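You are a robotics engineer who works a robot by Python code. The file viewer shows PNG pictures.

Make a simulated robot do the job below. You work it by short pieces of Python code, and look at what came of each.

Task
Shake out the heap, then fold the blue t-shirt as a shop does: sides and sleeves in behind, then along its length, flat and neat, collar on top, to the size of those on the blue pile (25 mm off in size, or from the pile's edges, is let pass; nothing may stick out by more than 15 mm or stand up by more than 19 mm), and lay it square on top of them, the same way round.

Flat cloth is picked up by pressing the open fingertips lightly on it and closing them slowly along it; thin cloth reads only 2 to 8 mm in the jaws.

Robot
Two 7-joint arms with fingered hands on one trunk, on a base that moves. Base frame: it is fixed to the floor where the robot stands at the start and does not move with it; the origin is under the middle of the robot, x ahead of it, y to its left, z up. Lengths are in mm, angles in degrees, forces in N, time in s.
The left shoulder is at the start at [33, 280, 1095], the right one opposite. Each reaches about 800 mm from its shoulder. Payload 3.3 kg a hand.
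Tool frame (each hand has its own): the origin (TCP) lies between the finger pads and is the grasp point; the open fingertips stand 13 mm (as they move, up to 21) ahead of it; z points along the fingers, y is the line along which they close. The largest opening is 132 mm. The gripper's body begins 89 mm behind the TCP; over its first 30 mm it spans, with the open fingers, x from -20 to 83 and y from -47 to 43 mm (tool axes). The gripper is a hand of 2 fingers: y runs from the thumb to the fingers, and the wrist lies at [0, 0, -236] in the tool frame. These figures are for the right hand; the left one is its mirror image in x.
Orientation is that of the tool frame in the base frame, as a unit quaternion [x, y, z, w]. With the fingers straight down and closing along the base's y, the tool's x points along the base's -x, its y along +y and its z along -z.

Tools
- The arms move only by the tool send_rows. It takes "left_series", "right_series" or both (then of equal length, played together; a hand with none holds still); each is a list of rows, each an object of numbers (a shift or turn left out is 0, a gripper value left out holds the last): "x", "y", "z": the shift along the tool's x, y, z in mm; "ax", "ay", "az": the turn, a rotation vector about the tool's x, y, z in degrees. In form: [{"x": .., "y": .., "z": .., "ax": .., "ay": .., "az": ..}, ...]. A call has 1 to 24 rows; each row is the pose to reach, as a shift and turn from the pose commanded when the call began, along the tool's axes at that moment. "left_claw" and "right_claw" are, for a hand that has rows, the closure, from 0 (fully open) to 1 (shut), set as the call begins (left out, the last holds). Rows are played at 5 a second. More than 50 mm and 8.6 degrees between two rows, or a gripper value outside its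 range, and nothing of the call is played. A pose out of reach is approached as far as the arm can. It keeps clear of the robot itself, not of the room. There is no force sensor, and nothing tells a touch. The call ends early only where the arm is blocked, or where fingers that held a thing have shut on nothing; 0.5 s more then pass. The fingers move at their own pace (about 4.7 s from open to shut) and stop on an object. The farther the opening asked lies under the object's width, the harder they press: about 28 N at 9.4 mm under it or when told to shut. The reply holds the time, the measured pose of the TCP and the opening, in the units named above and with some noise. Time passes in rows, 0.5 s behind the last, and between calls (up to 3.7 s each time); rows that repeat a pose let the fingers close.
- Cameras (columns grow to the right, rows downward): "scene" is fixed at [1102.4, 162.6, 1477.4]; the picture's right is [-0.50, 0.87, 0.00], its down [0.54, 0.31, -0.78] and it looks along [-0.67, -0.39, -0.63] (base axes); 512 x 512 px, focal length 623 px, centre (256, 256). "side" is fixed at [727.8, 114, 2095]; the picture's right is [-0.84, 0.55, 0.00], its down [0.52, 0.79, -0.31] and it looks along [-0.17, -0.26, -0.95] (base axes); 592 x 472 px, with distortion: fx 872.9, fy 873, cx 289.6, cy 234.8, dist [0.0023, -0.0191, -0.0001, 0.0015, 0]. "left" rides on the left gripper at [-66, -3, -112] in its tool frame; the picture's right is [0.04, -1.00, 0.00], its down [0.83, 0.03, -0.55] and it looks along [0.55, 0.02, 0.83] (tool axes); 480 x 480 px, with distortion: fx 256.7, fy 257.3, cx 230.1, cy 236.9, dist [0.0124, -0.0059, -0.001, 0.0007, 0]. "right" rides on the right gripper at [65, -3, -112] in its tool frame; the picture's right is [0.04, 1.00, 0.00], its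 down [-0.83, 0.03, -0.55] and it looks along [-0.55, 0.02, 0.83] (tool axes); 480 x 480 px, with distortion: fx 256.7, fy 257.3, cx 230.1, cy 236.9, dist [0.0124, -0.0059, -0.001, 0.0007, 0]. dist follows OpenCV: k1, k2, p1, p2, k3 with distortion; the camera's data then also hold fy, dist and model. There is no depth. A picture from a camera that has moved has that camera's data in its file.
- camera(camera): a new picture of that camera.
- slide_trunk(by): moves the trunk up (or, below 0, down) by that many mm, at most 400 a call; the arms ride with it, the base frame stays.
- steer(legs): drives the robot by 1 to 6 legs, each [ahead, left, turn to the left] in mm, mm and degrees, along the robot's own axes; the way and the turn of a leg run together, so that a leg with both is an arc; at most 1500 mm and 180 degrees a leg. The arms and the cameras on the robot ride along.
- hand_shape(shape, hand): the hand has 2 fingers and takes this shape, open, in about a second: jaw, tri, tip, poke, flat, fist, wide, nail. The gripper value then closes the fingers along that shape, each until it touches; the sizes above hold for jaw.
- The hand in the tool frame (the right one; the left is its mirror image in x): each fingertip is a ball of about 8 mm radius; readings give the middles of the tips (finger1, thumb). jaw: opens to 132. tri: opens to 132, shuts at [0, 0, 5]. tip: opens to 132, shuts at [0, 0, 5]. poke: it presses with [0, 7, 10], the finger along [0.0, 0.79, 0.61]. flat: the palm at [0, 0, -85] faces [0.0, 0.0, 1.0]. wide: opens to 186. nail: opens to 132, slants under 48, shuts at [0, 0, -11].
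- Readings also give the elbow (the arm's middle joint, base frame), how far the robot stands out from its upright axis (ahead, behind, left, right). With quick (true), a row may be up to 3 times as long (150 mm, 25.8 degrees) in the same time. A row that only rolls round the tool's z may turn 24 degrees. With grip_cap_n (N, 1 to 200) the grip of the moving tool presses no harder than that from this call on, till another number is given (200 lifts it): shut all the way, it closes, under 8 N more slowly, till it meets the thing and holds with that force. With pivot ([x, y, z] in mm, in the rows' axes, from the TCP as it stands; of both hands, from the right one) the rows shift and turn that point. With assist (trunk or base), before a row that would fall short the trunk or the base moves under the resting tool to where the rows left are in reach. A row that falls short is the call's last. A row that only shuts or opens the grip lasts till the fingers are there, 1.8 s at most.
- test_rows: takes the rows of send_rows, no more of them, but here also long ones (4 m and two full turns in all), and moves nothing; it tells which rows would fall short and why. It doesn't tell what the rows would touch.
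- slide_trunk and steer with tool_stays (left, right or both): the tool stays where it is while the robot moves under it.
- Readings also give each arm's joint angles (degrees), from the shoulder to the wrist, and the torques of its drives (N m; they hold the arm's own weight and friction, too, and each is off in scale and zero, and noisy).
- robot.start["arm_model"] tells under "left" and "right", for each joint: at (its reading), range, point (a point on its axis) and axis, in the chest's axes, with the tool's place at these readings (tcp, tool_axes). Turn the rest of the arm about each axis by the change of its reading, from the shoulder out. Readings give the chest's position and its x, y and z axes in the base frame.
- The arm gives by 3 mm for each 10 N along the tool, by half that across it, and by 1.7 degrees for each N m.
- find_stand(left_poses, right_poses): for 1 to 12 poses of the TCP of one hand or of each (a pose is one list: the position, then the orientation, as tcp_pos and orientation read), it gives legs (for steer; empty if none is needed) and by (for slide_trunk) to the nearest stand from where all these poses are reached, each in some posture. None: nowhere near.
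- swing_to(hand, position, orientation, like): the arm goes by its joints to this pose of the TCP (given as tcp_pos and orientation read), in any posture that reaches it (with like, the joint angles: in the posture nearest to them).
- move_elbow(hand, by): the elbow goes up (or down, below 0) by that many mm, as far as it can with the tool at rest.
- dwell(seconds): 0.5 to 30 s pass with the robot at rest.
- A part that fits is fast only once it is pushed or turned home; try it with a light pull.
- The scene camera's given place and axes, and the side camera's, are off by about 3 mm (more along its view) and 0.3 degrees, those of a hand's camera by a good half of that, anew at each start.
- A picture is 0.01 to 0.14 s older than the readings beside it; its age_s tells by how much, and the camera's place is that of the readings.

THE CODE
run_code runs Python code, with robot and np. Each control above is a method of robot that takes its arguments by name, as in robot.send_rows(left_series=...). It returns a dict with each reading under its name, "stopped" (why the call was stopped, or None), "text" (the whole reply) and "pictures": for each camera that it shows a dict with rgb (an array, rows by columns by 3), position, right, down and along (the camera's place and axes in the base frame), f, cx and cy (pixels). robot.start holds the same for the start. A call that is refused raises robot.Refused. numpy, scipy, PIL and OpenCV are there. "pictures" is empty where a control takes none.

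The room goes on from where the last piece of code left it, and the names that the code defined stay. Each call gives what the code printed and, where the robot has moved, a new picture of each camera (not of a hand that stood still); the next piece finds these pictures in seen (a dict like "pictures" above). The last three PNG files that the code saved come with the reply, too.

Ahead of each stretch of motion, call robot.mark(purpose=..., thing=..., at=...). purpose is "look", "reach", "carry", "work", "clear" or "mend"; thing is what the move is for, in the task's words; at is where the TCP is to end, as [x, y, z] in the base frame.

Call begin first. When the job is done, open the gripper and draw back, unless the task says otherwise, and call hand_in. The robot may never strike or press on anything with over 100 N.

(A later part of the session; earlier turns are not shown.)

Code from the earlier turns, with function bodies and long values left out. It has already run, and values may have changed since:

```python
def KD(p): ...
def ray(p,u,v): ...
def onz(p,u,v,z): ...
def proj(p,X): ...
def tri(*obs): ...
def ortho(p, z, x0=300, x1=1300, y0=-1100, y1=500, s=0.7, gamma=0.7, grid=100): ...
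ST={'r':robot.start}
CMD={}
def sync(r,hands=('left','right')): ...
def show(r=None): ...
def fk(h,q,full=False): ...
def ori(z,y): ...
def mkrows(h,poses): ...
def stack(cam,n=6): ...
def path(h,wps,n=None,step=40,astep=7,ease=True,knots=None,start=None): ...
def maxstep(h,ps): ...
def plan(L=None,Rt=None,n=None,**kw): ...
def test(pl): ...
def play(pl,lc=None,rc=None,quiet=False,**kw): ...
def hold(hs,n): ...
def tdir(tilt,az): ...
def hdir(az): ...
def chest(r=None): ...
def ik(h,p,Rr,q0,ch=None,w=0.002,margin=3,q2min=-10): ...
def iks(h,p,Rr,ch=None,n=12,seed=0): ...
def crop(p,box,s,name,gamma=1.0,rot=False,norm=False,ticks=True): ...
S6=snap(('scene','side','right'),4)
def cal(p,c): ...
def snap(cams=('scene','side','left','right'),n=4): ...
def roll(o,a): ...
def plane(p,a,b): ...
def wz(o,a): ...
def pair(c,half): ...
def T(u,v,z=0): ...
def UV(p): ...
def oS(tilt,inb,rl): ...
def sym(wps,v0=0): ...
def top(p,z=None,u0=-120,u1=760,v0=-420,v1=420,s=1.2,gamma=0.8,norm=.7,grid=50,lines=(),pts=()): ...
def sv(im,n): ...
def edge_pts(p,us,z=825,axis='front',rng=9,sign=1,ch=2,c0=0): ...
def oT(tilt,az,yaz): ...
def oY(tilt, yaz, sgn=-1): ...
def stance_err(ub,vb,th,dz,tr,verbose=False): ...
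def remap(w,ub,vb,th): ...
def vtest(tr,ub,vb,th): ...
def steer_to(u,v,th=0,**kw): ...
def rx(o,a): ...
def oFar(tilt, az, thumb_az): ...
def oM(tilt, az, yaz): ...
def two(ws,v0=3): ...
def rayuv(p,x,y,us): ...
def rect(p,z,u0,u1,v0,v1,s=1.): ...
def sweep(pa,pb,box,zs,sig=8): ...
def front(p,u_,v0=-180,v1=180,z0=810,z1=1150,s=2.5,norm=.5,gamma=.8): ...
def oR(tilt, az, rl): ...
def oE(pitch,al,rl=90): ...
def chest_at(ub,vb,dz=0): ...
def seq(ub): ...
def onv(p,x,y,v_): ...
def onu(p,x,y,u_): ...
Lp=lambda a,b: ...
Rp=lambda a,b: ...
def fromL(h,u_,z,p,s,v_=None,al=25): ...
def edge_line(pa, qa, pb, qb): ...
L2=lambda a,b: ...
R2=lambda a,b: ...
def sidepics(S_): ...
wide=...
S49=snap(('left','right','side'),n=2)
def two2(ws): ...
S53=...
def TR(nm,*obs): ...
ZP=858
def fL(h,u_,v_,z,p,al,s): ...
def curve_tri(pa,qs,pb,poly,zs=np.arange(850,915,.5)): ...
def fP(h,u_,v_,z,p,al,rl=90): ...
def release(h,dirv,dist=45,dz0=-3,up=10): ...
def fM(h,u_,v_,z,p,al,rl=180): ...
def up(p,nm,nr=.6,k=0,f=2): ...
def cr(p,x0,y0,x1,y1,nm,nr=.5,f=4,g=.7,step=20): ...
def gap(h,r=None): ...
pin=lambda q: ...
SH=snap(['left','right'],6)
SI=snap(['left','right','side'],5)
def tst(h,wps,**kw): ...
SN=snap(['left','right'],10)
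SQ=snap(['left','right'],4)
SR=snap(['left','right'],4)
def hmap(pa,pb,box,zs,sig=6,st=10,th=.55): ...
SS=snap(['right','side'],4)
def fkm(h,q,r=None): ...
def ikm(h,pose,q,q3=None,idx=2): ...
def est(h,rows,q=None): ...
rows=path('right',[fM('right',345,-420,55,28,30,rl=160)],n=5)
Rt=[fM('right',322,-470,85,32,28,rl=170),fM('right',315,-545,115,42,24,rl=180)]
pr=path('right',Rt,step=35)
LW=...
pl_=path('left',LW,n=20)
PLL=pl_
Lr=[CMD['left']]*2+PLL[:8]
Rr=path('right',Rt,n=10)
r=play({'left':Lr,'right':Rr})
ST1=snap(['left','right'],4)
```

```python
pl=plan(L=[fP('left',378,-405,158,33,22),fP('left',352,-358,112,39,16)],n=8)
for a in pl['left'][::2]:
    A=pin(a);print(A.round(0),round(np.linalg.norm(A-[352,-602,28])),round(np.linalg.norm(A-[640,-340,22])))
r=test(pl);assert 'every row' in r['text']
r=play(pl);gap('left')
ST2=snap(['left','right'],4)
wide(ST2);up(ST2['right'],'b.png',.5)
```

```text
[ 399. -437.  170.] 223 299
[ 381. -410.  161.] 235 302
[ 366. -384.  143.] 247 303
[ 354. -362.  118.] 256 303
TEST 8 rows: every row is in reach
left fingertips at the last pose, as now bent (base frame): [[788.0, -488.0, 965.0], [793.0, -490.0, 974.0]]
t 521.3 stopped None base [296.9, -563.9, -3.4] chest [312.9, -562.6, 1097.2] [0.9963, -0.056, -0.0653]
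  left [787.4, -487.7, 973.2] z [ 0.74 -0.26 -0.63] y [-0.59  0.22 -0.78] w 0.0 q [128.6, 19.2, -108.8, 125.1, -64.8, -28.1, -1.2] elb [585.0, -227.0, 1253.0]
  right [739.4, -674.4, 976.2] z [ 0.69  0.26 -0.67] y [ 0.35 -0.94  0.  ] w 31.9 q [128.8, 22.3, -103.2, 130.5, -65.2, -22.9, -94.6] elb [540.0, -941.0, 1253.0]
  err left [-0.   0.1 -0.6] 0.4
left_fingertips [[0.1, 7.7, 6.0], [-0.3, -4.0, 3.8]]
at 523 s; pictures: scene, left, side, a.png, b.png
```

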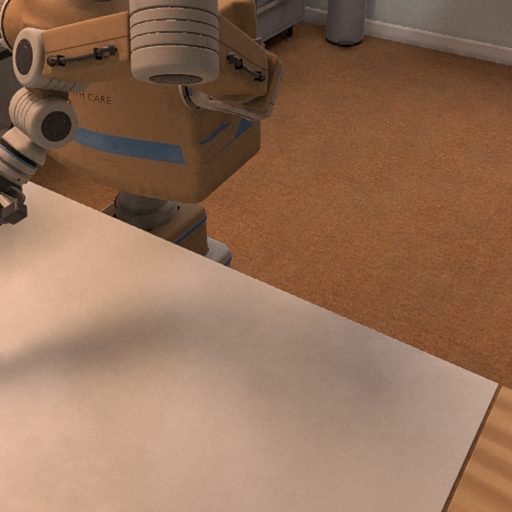

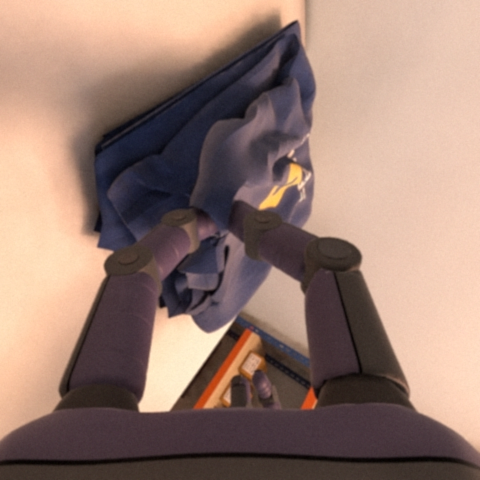

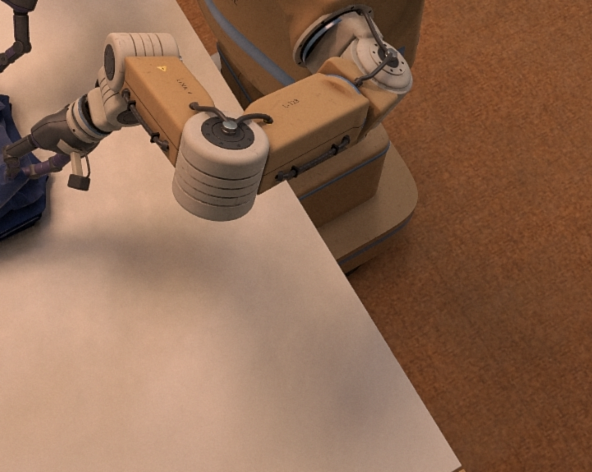

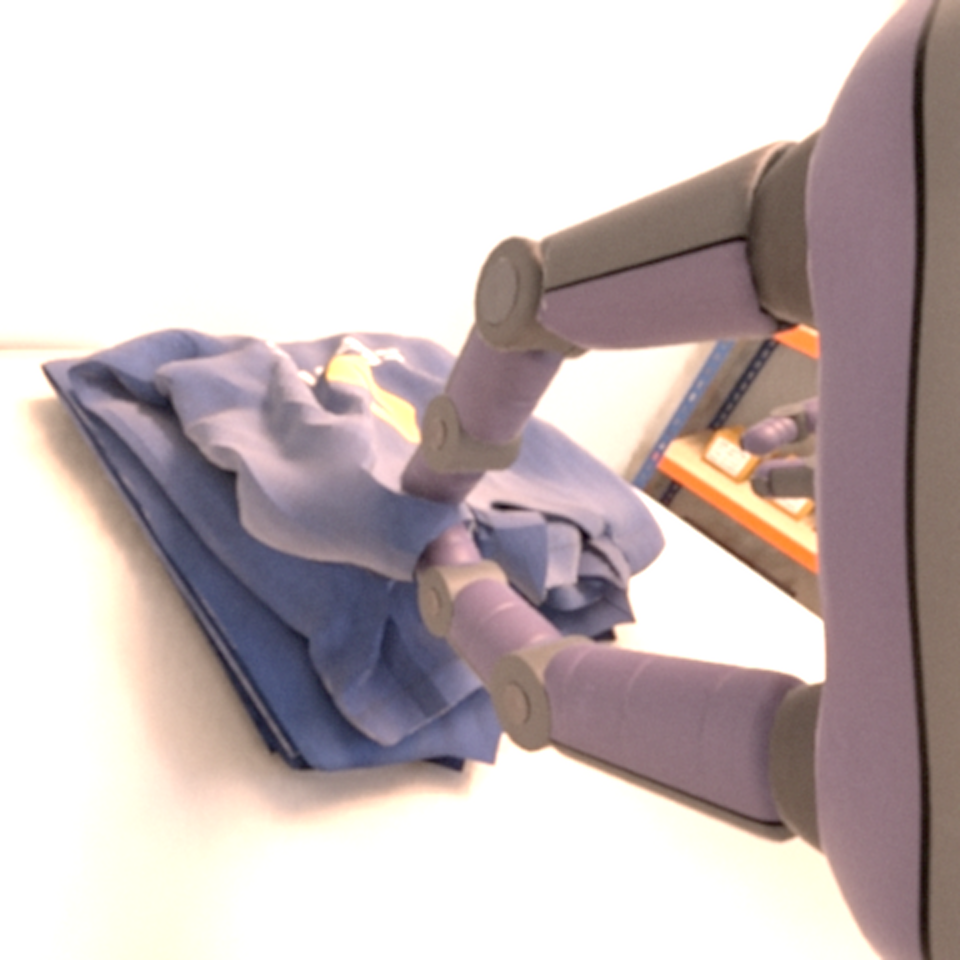

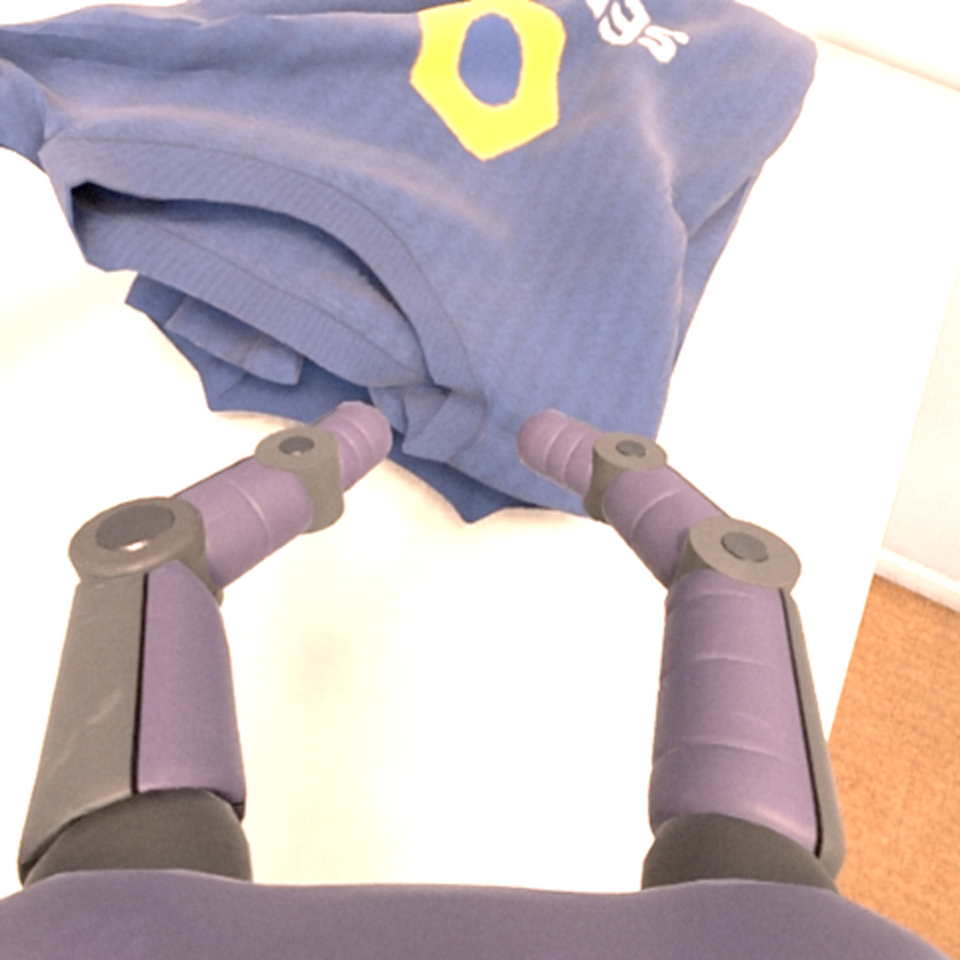

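```python
def rays(p,qs,zs,conv=None):
    for nm,q in qs:
        qq=conv(*q) if conv else q
        print(nm,[(z,UV(onz(p,*qq,ZP+z)).round(0)[:2].tolist()) for z in zs])
rays(ST2['left'],[('pile',(43,365)),('F_L',(70,375)),('k1',(160,375)),('k2',(185,432)),('k3',(238,472)),('k4',(243,530))],(-18,0,15,30,45,60),Lp)
TR('hexfar',(ST2['left'],*Lp(345,353)),(ST2['right'],247,-1))
TR('hexL',(ST2['left'],*Lp(326,378)),(ST2['right'],211,7))
cr(dict(rgb=np.ascontiguousarray(np.rot90(ST2['left']['rgb'],1))),10,150,260,310,'c.png',.55,5,g=.9)
pl=plan(L=[fP('left',326,-338,88,42,15)],n=6)
r=test(pl);assert 'every row' in r['text']
r=play(pl);gap('left')
ST3=snap(['left','right'],4)
wide(ST3);up(ST3['right'],'b.png',.5)
```

```text
pile [(-18, [678.0, -338.0]), (0, [643.0, -332.0]), (15, [614.0, -327.0]), (30, [585.0, -323.0]), (45, [557.0, -318.0]), (60, [528.0, -313.0])]
F_L [(-18, [663.0, -349.0]), (0, [630.0, -342.0]), (15, [602.0, -336.0]), (30, [574.0, -331.0]), (45, [547.0, -325.0]), (60, [519.0, -319.0])]
k1 [(-18, [659.0, -400.0]), (0, [626.0, -389.0]), (15, [598.0, -380.0]), (30, [571.0, -370.0]), (45, [543.0, -361.0]), (60, [516.0, -351.0])]
k2 [(-18, [584.0, -389.0]), (0, [557.0, -378.0]), (15, [535.0, -370.0]), (30, [514.0, -361.0]), (45, [492.0, -352.0]), (60, [470.0, -344.0])]
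k3 [(-18, [535.0, -400.0]), (0, [513.0, -389.0]), (15, [494.0, -379.0]), (30, [476.0, -370.0]), (45, [458.0, -360.0]), (60, [439.0, -351.0])]
k4 [(-18, [485.0, -380.0]), (0, [468.0, -371.0]), (15, [453.0, -363.0]), (30, [438.0, -355.0]), (45, [423.0, -347.0]), (60, [409.0, -339.0])]
hexfar [ 532. -458.   61.] [0.2, 0.2]
hexL [ 509. -432.   59.] [0.8, 0.8]
TEST 6 rows: every row is in reach
left fingertips at the last pose, as now bent (base frame): [[763.0, -467.0, 941.0], [768.0, -468.0, 950.0]]
t 524.2 stopped None base [296.9, -563.9, -3.4] chest [312.8, -562.5, 1097.4] [0.9963, -0.056, -0.0652]
  left [762.7, -466.7, 950.1] z [ 0.71 -0.24 -0.67] y [-0.63  0.21 -0.75] w 0.0 q [129.3, 19.8, -111.1, 131.6, -66.3, -28.3, 5.5] elb [584.0, -223.0, 1254.0]
  right [739.4, -674.3, 976.2] z [ 0.69  0.26 -0.67] y [ 0.35 -0.94  0.  ] w 31.9 q [128.8, 22.3, -103.3, 130.5, -65.2, -23.0, -94.6] elb [540.0, -941.0, 1253.0]
  err left [-0.2 -0.3  0.1] 0.2
left_fingertips [[0.1, 7.7, 6.0], [-0.3, -4.0, 3.8]]
at 525 s; pictures: scene, left, side, c.png, a.png, b.png
```

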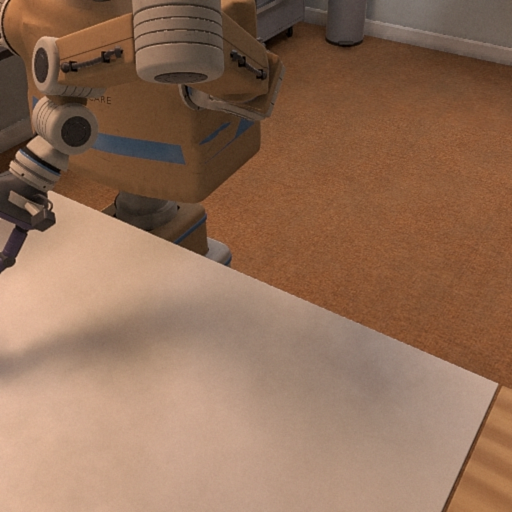

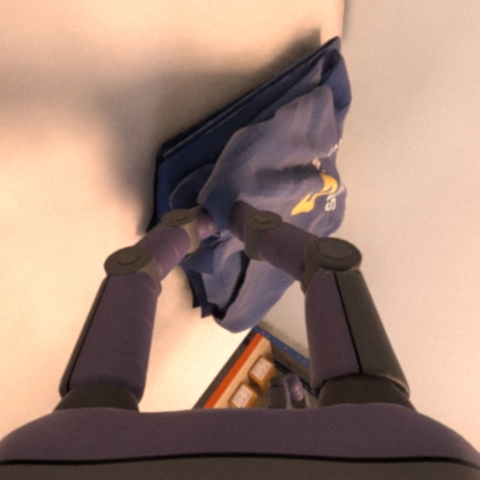

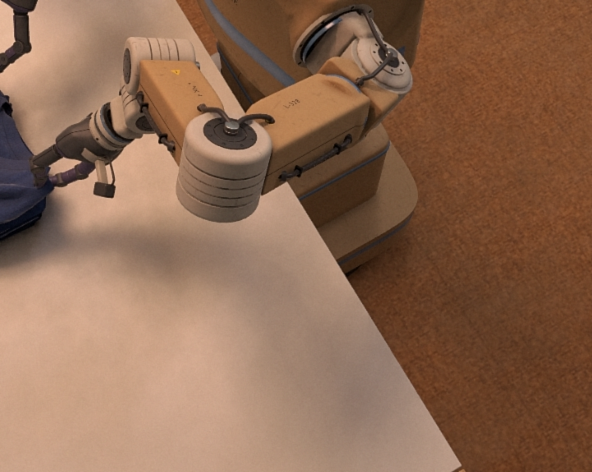

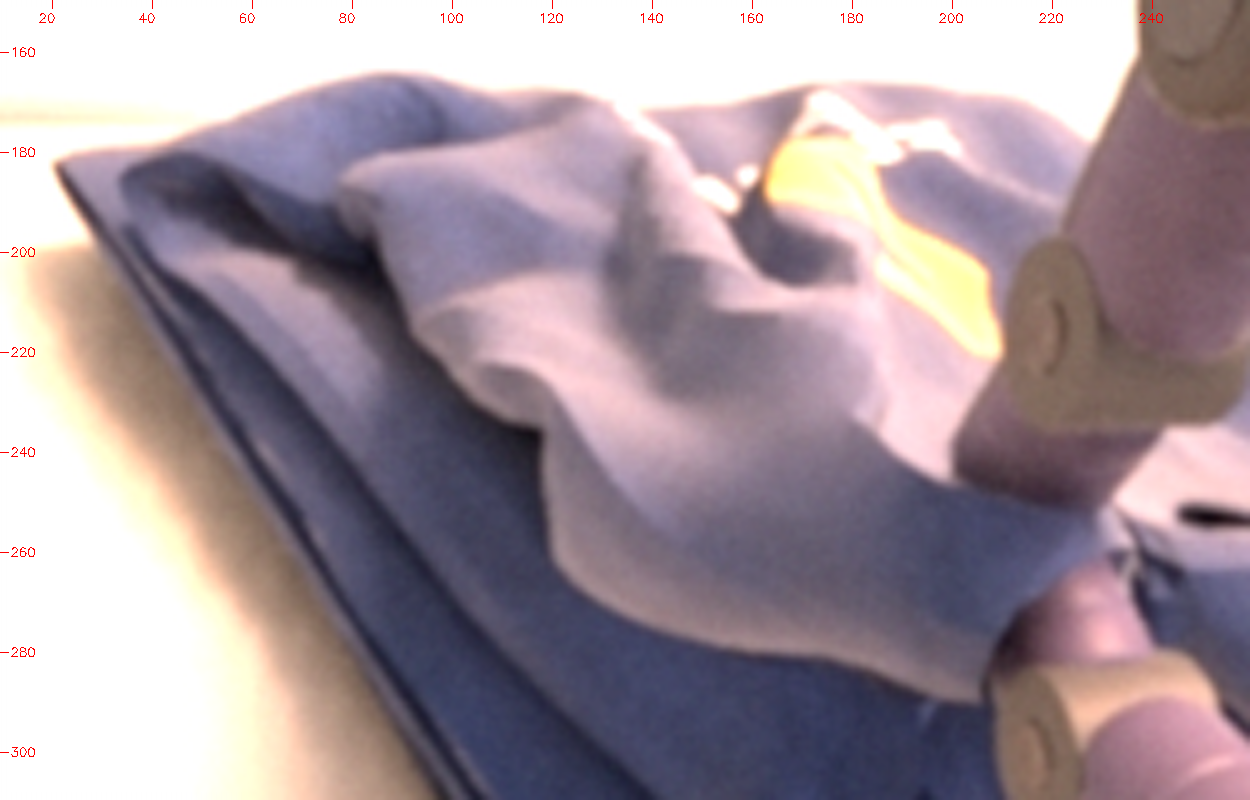

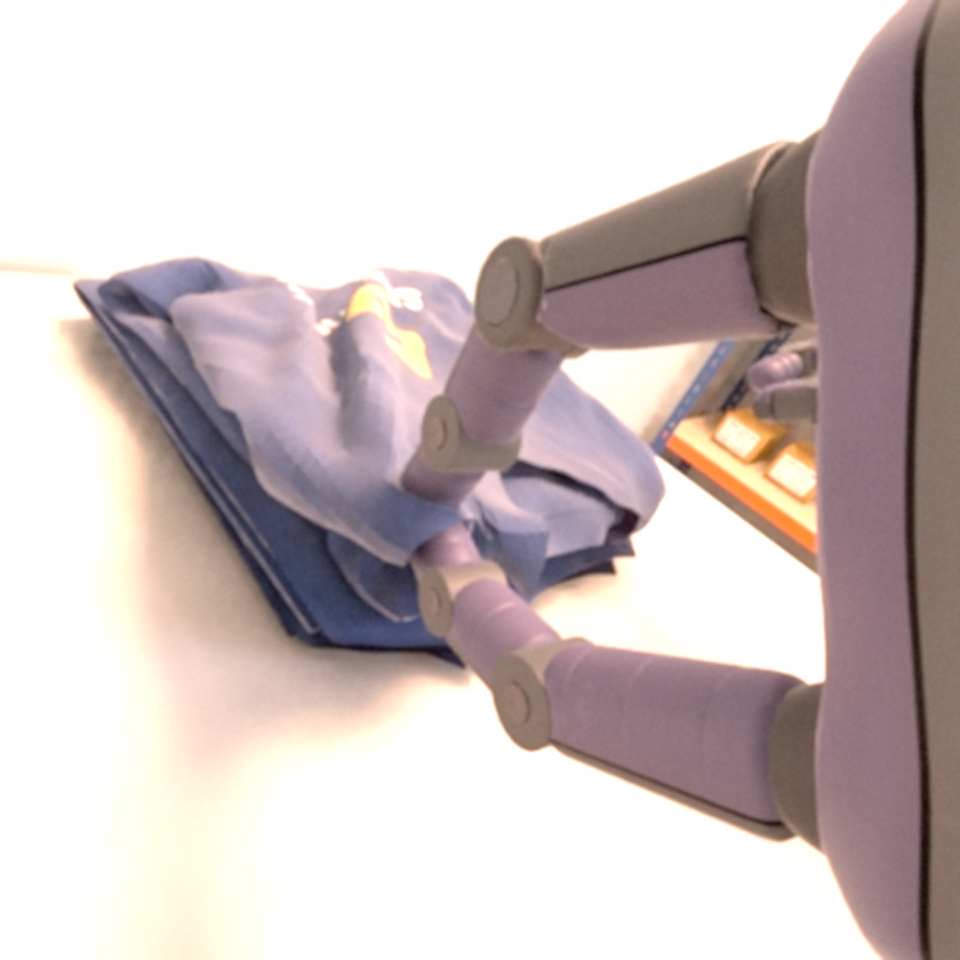

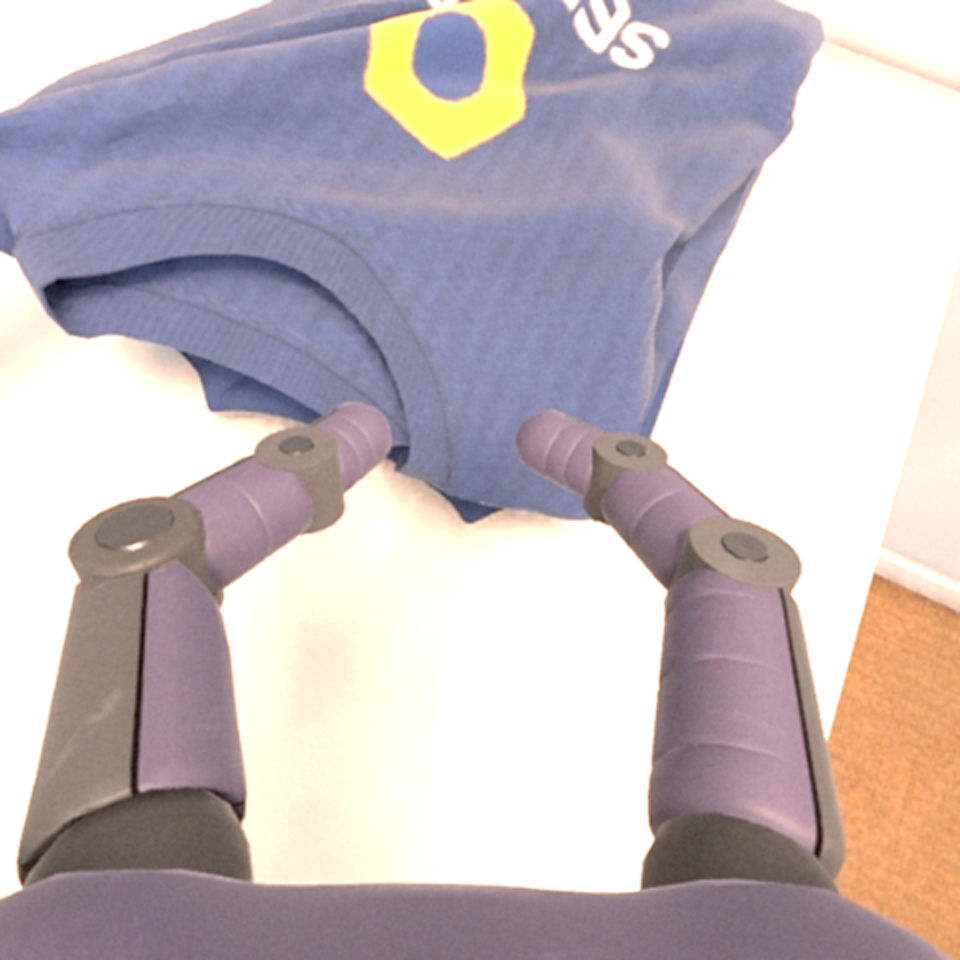

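```python
L=[fP('left',331,-343,56,45,15),fP('left',337,-348,33,46,15)]
Rt=[fM('right',380,-535,150,52,16,rl=180),fM('right',450,-520,165,62,10,rl=180)]
pl=plan(L=L,Rt=Rt,step=35)
r=test(pl);print(est('right',pl['right'])[-1]);assert 'every row' in r['text']
robot.mark(purpose='mend',thing='blue t-shirt',at=[float(x) for x in pl['left'][-1][0]])
r=play(pl);gap('left')
SU=snap(['left','right','side'],4)
wide(SU);up(SU['right'],'b.png',.5);print(UV(SU['right']['position']))
```

```text
TEST 7 rows: every row is in reach
left fingertips at the last pose, as now bent (base frame): [[773.0, -477.0, 886.0], [779.0, -479.0, 895.0]]
right fingertips at the last pose, as now bent (base frame): [[882.0, -679.0, 1023.0], [876.0, -633.0, 1024.0]]
([129.0, -11.0, -120.0, 45.0, -67.0, 30.0, -128.0], [135.0, -660.0, 1248.0])
t 527.8 stopped None base [296.9, -563.9, -3.4] chest [313.5, -561.8, 1097.4] [0.9963, -0.056, -0.0658]
  left [773.8, -476.4, 895.5] z [ 0.66 -0.22 -0.72] y [-0.68  0.23 -0.7 ] w 0.0 q [120.4, 17.4, -113.7, 124.5, -63.0, -31.7, -0.5] elb [607.0, -236.0, 1216.0]
  right [877.3, -656.2, 1026.9] z [ 0.47  0.05 -0.88] y [ 0.11 -0.99  0.  ] w 31.9 q [127.9, -10.5, -116.1, 43.9, -70.9, 26.3, -130.5] elb [556.0, -779.0, 1246.0]
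  err left [0.3 0.7 0.2] 0.3
  err right [ 0.2  1.3 -0.5] 0.2
left_fingertips [[0.1, 7.7, 6.0], [-0.3, -4.0, 3.8]]
[ 453.22880373 -514.9576793  1156.        ]
at 529 s; pictures: scene, right, left, side, a.png, b.png
```

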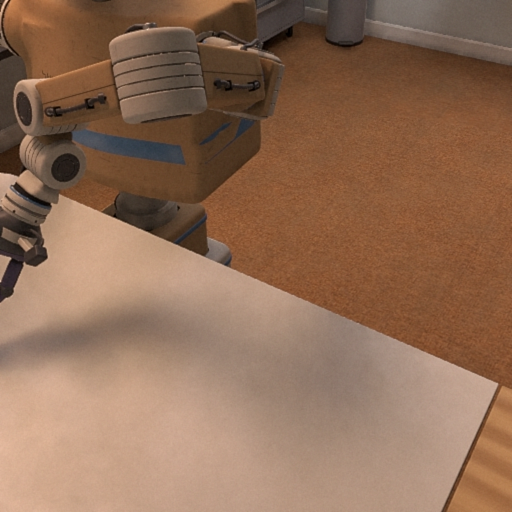

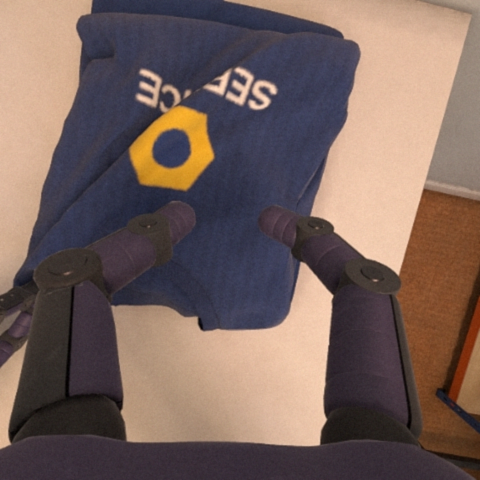

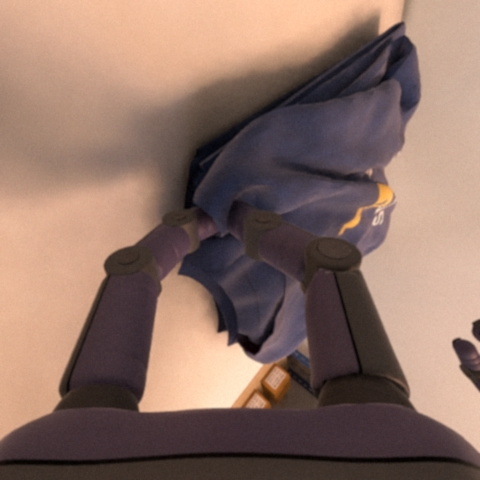

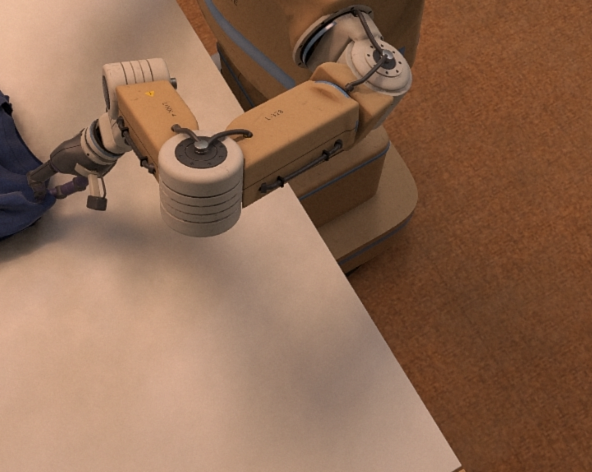

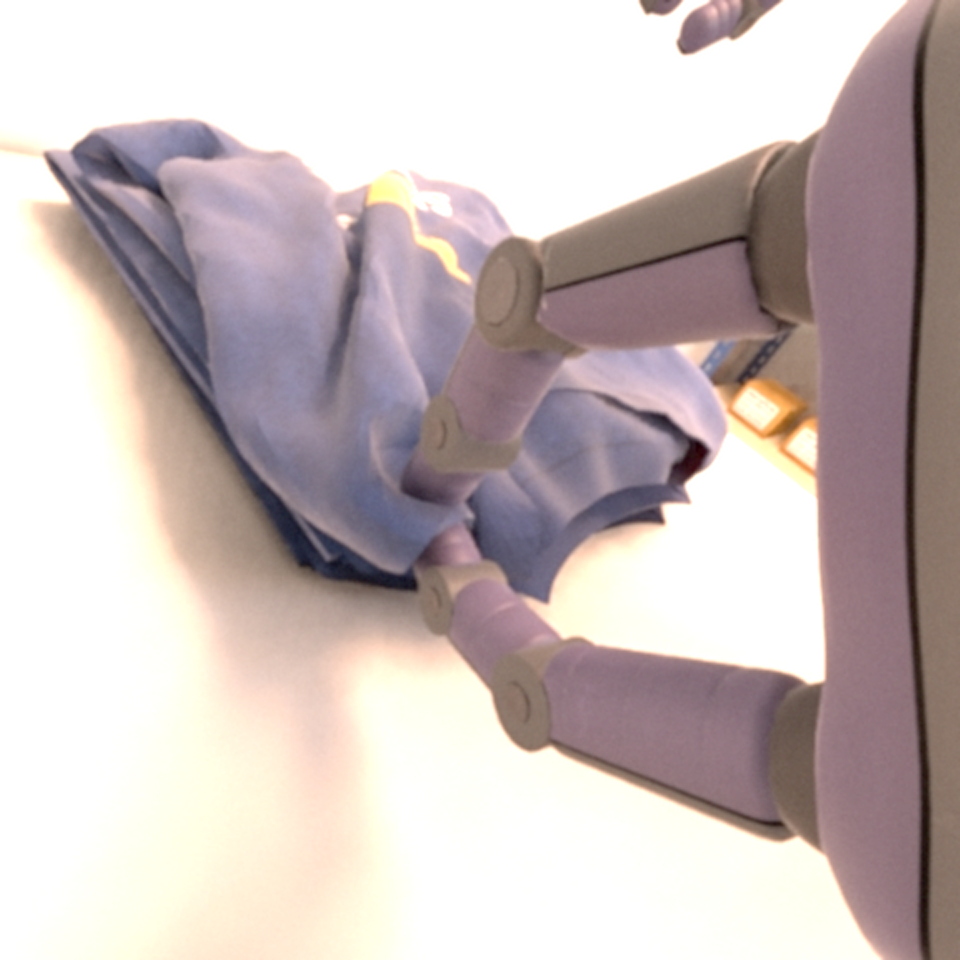

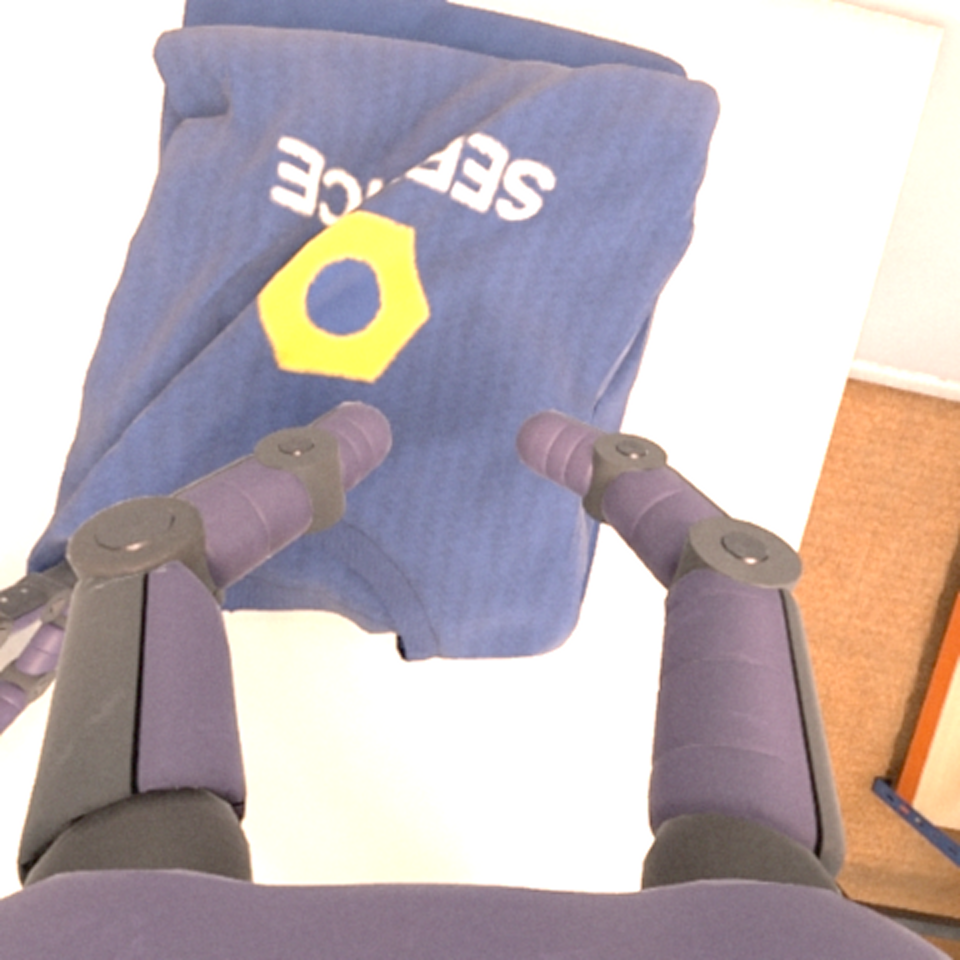

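```python
sv(top(SU['right'],z=ZP+30,u0=270,u1=700,v0=-660,v1=-290,s=2.6,norm=.42,lines=(-339,-610)),'a.png')
sv(top(SU['right'],z=ZP+0,u0=270,u1=700,v0=-660,v1=-290,s=2.6,norm=.42,lines=(-339,-610)),'b.png')
cr(dict(rgb=np.ascontiguousarray(np.rot90(SU['left']['rgb'],1))),10,50,260,310,'c.png',.55,4,g=.9)
TR('hexfar',(SU['left'],*Lp(385,176)),(SU['right'],178,105))
TR('Z',(SU['left'],*Lp(160,168)),(SU['right'],88,60))
TR('F_L',(SU['left'],*Lp(72,150)),(SU['right'],77,25))
TR('S',(SU['left'],*Lp(450,212)),(SU['right'],268,109))
```

```text
hexfar [ 536. -455.   53.] [2.1, 2.1]
Z [ 567. -357.   27.] [3.1, 3.1]
F_L [ 603. -333.   15.] [2.0, 2.0]
S [ 561. -535.   34.] [1.1, 1.1]
at 529 s; pictures: a.png, b.png, c.png
```

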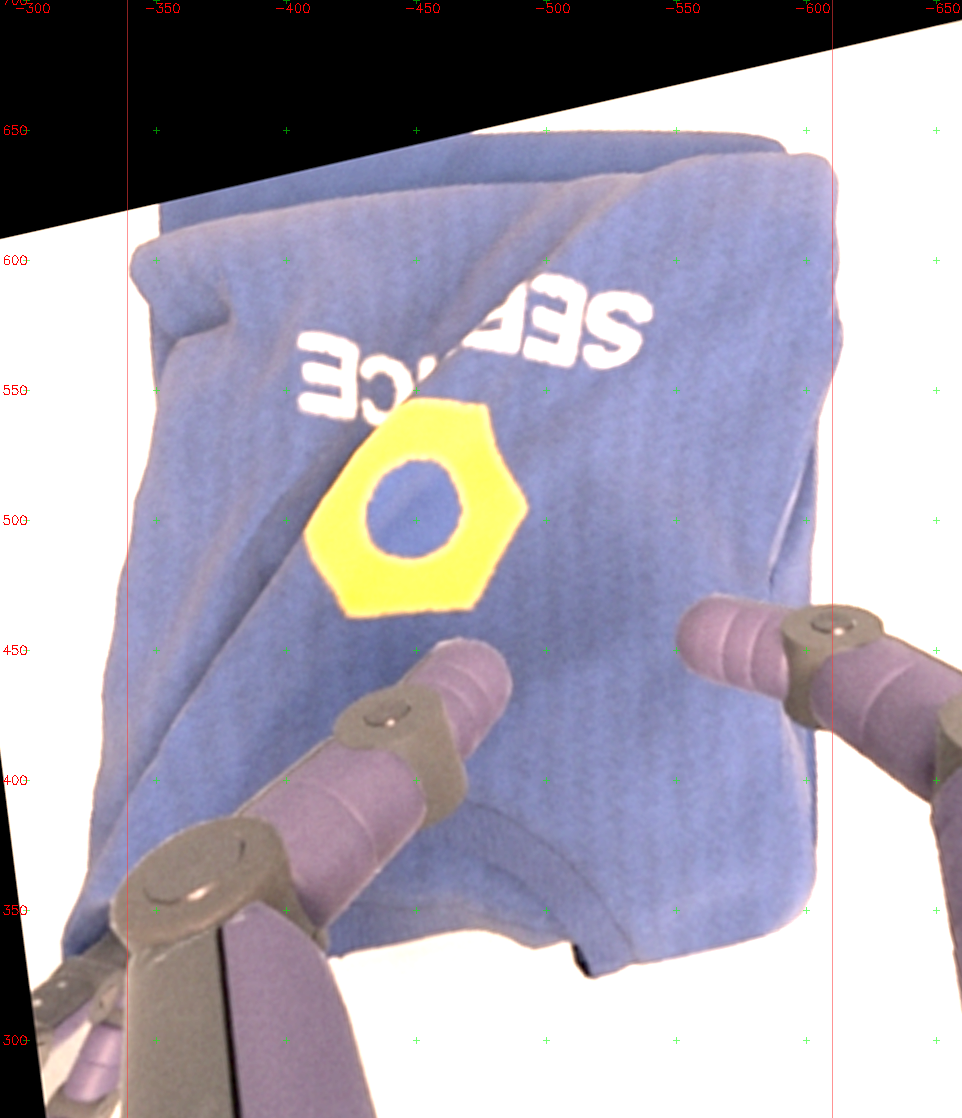

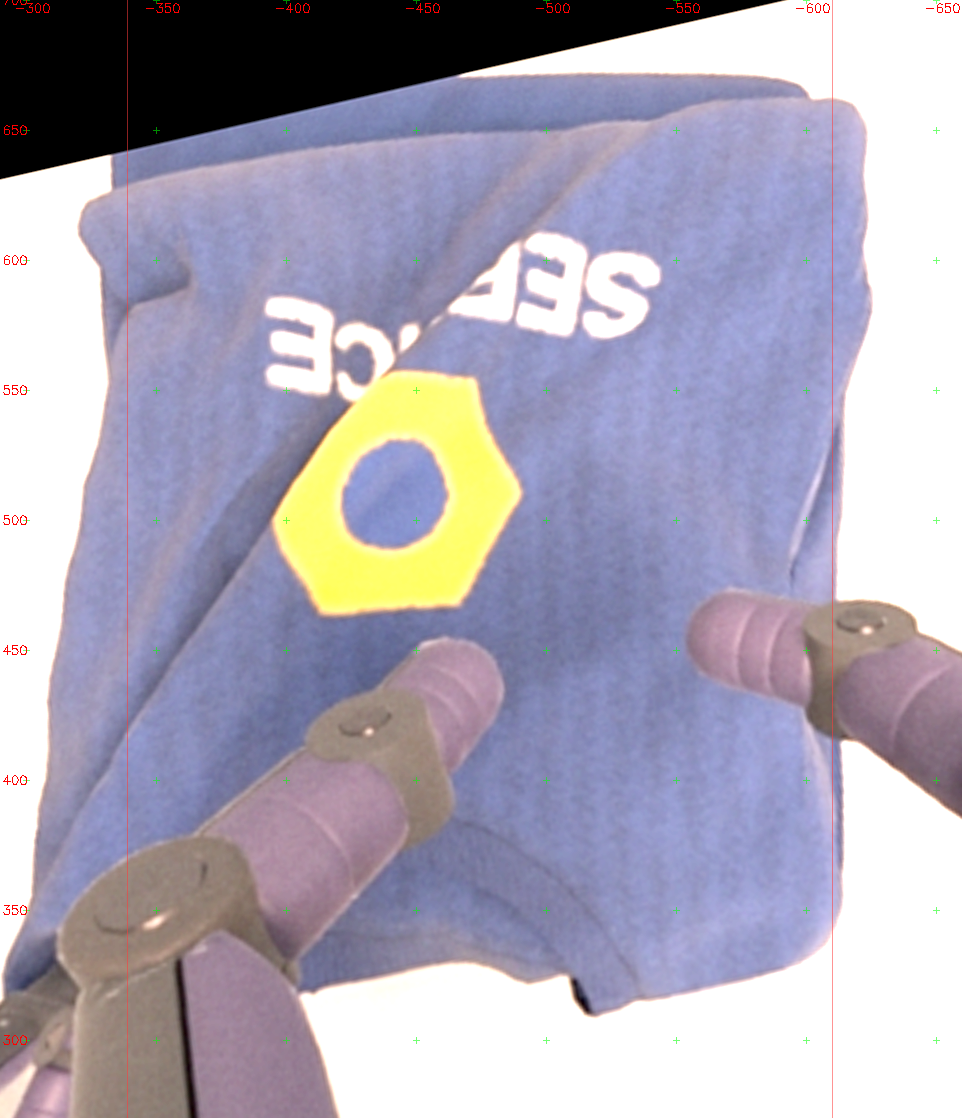

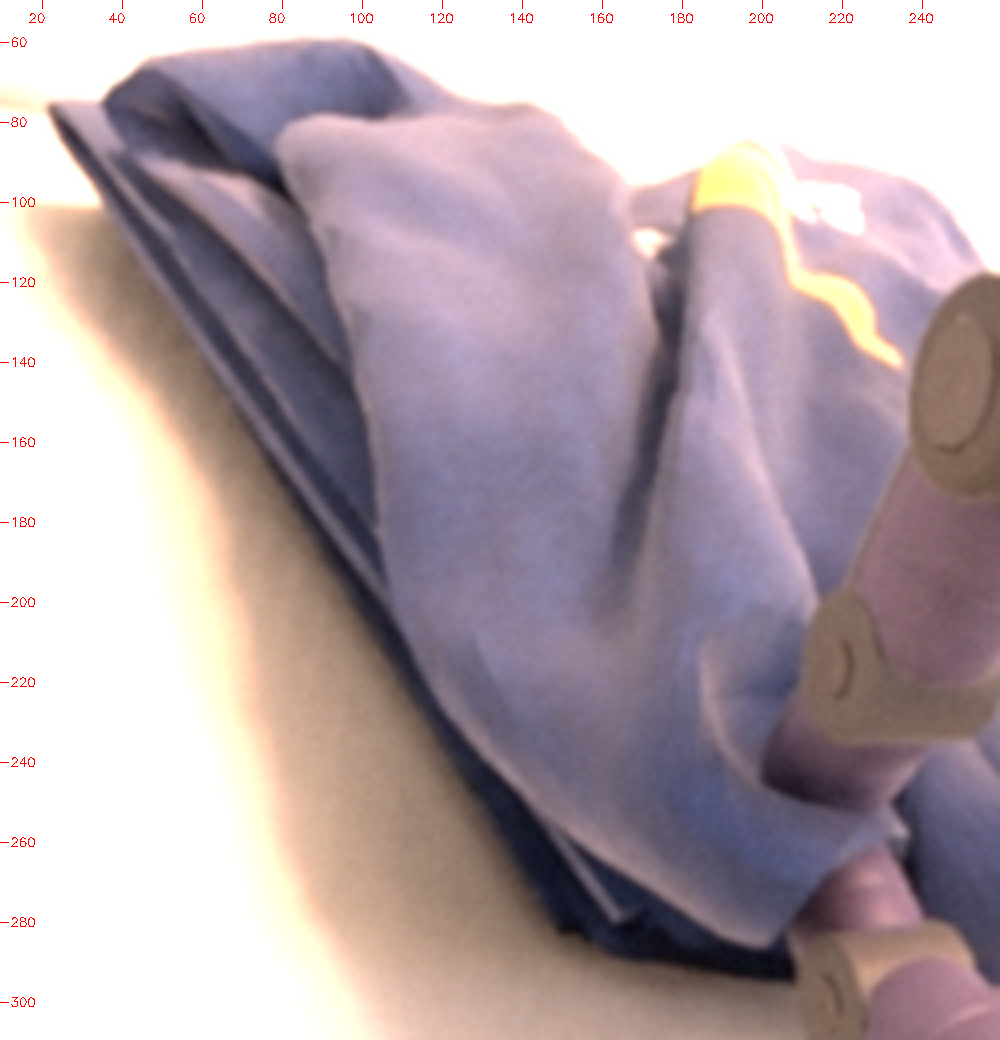

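```python
ims=[top(X,z=ZP,u0=270,u1=720,v0=-660,v1=-290,s=1.9,norm=.45,lines=(-339,-610)) for X in (S49['left'],S49['right'])]
sv(np.hstack(ims),'a.png')
ims=[top(X,z=ZP,u0=270,u1=720,v0=-660,v1=-290,s=1.9,norm=.45,lines=(-339,-610)) for X in (S6['right'],S53['right'])]
sv(np.hstack(ims),'b.png')
cr(SU['right'],60,0,380,110,'c.png',.42,4,g=.9)
```

```text
at 529 s; pictures: a.png, b.png, c.png
```

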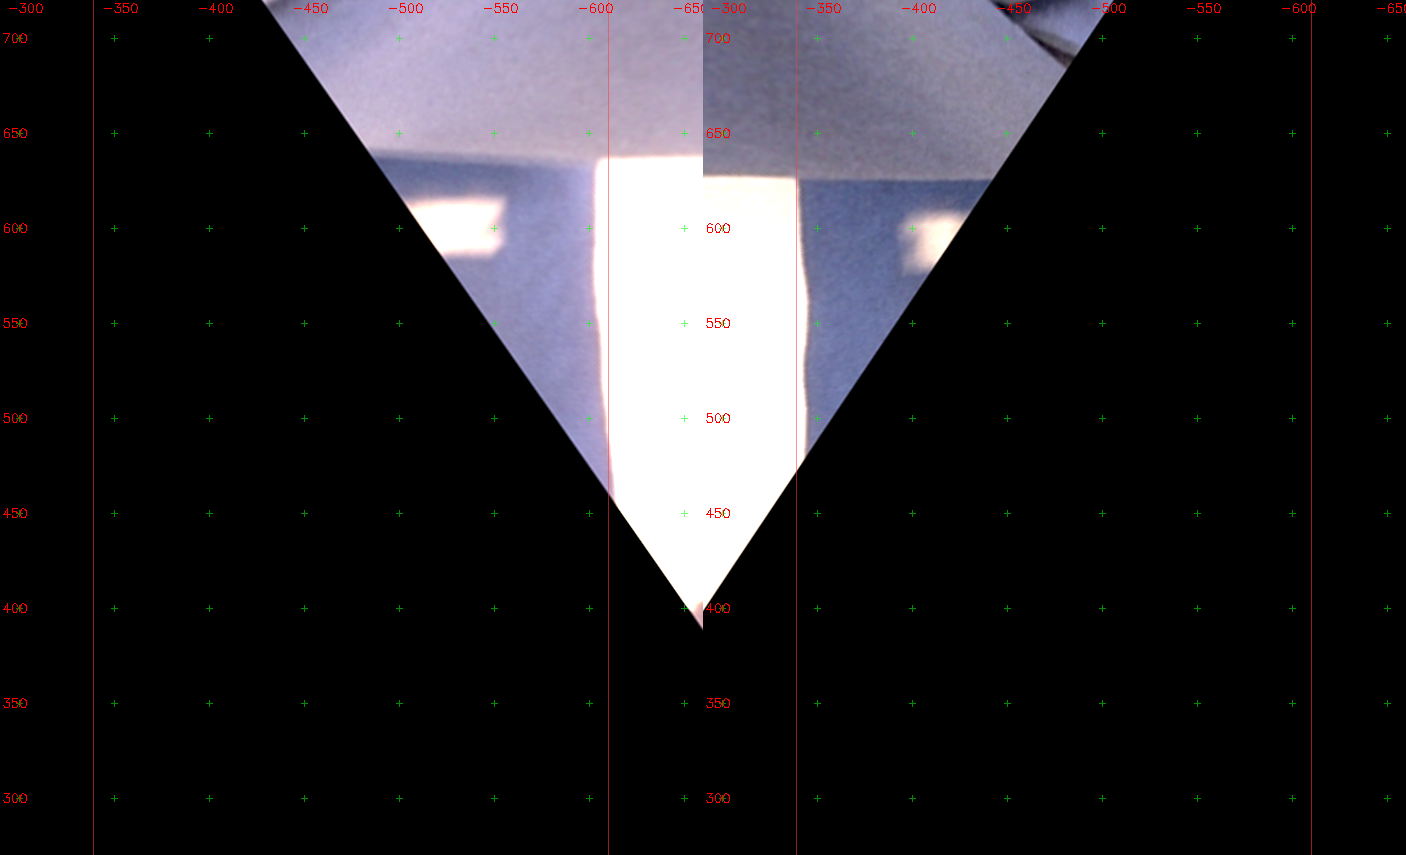

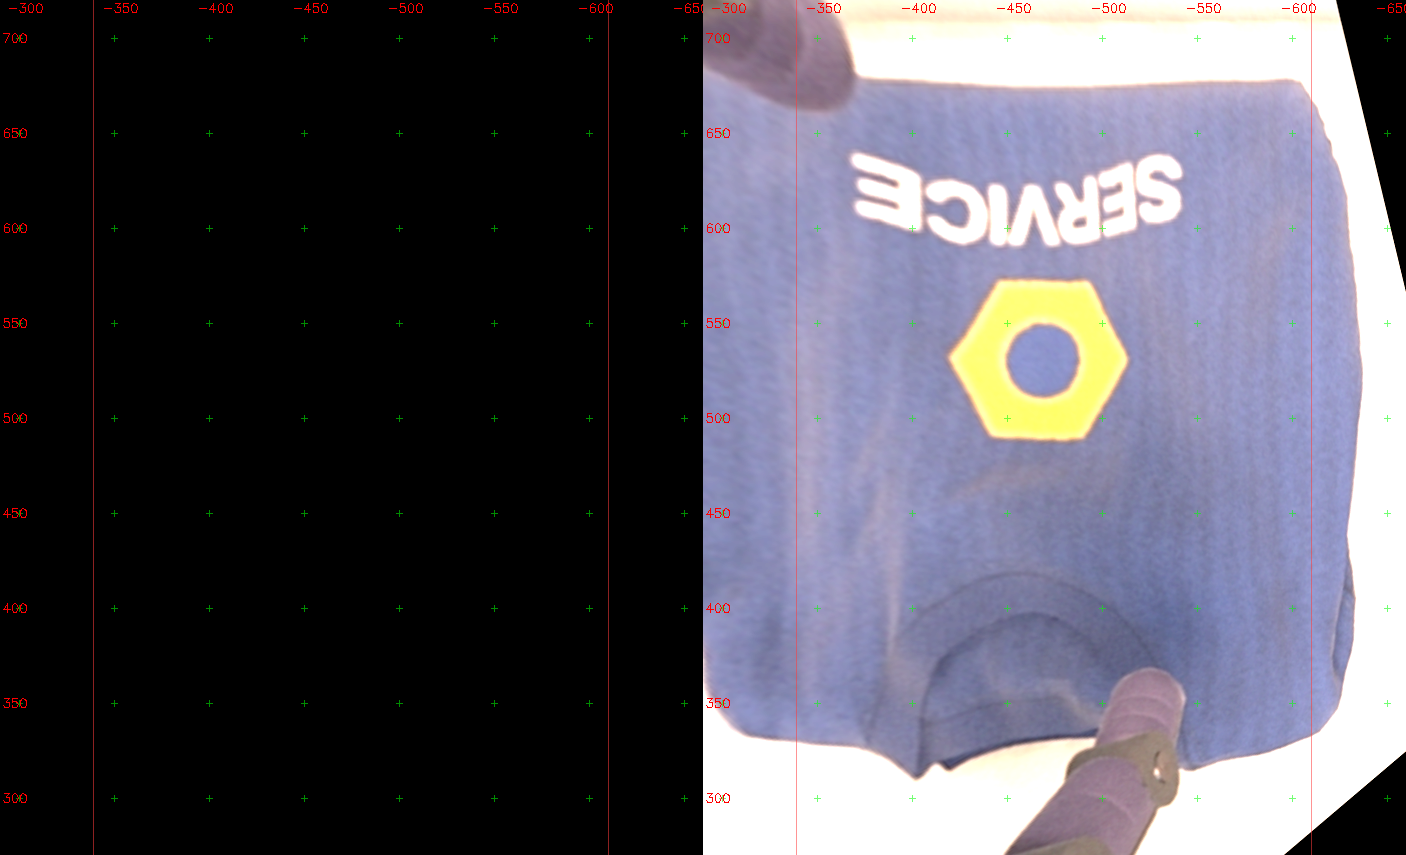

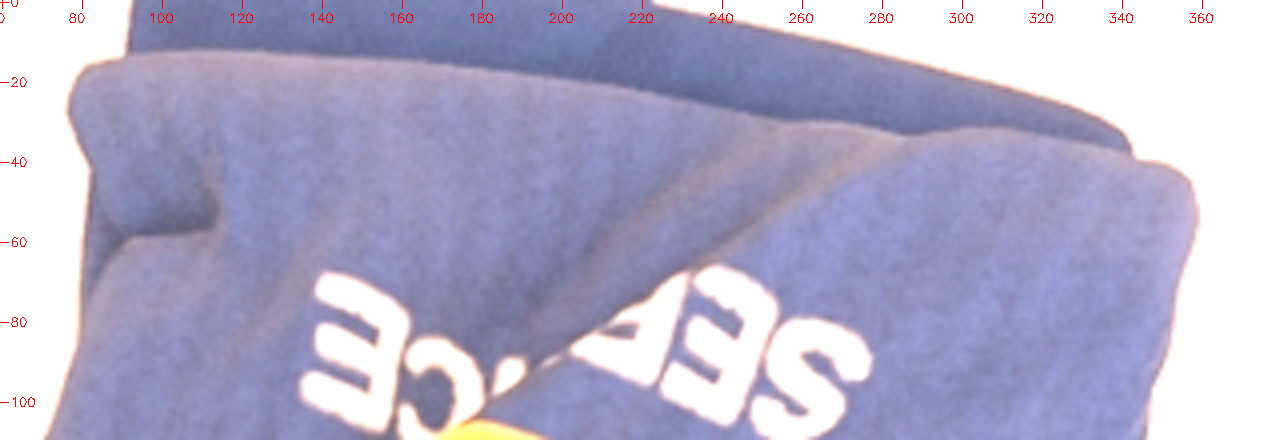

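```python
rays(SI['right'],[('Rtip before',(291,294)),('Lcorner',(94,207))],(-10,-5,0))
rays(SS['right'],[('Rtip after',(453,351)),('Ltip after',(228,283))],(-10,-5,0))
rays(ST1['right'],[('Rtip after',(235,261)),('Ltip after',(105,205)),('Lcorner',(63,151))],(-10,-5,0))
TR('Rtip',(SS['right'],453,351),(ST1['right'],235,261));TR('Ltip',(SS['right'],228,283),(ST1['right'],105,205))
TR('Rtip b',(SI['right'],291,294),(SH['right'],*Rp(378,592)))
TR('farL pile',(SU['left'],*Lp(43,153)),(ST2['left'],*Lp(43,365)))
rays(SU['right'],[('far',(260,7)),('farRc',(340,32)),('leftedge',(92,5))],(-18,-9,0))
rays(SU['left'],[('farL',(43,153))],(-18,-9,-5,0),Lp)
# the wall's foot, before and after
rays(SH['right'],[('wall',(2*0+860,150))],(-37,),Rp);rays(SN['right'],[('wall',(100,77))],(-37,));rays(SQ['right'],[('wall',(70,129))],(-37,));rays(SR['right'],[('wall',(120,42))],(-37,))
```

```text
Rtip before [(-10, [316.0, -550.0]), (-5, [315.0, -549.0]), (0, [313.0, -548.0])]
Lcorner [(-10, [348.0, -337.0]), (-5, [346.0, -341.0]), (0, [344.0, -344.0])]
Rtip after [(-10, [314.0, -549.0]), (-5, [312.0, -545.0]), (0, [310.0, -541.0])]
Ltip after [(-10, [307.0, -407.0]), (-5, [306.0, -407.0]), (0, [304.0, -407.0])]
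Rtip after [(-10, [316.0, -553.0]), (-5, [315.0, -553.0]), (0, [315.0, -553.0])]
Ltip after [(-10, [310.0, -408.0]), (-5, [309.0, -411.0]), (0, [308.0, -414.0])]
Lcorner [(-10, [342.0, -336.0]), (-5, [341.0, -340.0]), (0, [339.0, -344.0])]
Rtip [ 316. -553.  -16.] [0.8, 0.8]
Ltip [ 309. -406.  -15.] [1.0, 1.0]
Rtip b [ 318. -550.   -8.] [2.4, 2.4]
farL pile [ 664. -335.  -11.] [1.0, 1.0]
far [(-18, [686.0, -506.0]), (-9, [679.0, -506.0]), (0, [673.0, -507.0])]
farRc [(-18, [681.0, -602.0]), (-9, [674.0, -599.0]), (0, [668.0, -597.0])]
leftedge [(-18, [646.0, -322.0]), (-9, [641.0, -328.0]), (0, [635.0, -333.0])]
farL [(-18, [686.0, -338.0]), (-9, [659.0, -333.0]), (-5, [647.0, -331.0]), (0, [632.0, -328.0])]
wall [(-37, [751.0, -622.0])]
wall [(-37, [751.0, -149.0])]
wall [(-37, [747.0, -210.0])]
wall [(-37, [743.0, -129.0])]
at 529 s; pictures: none, as the robot has not moved
```

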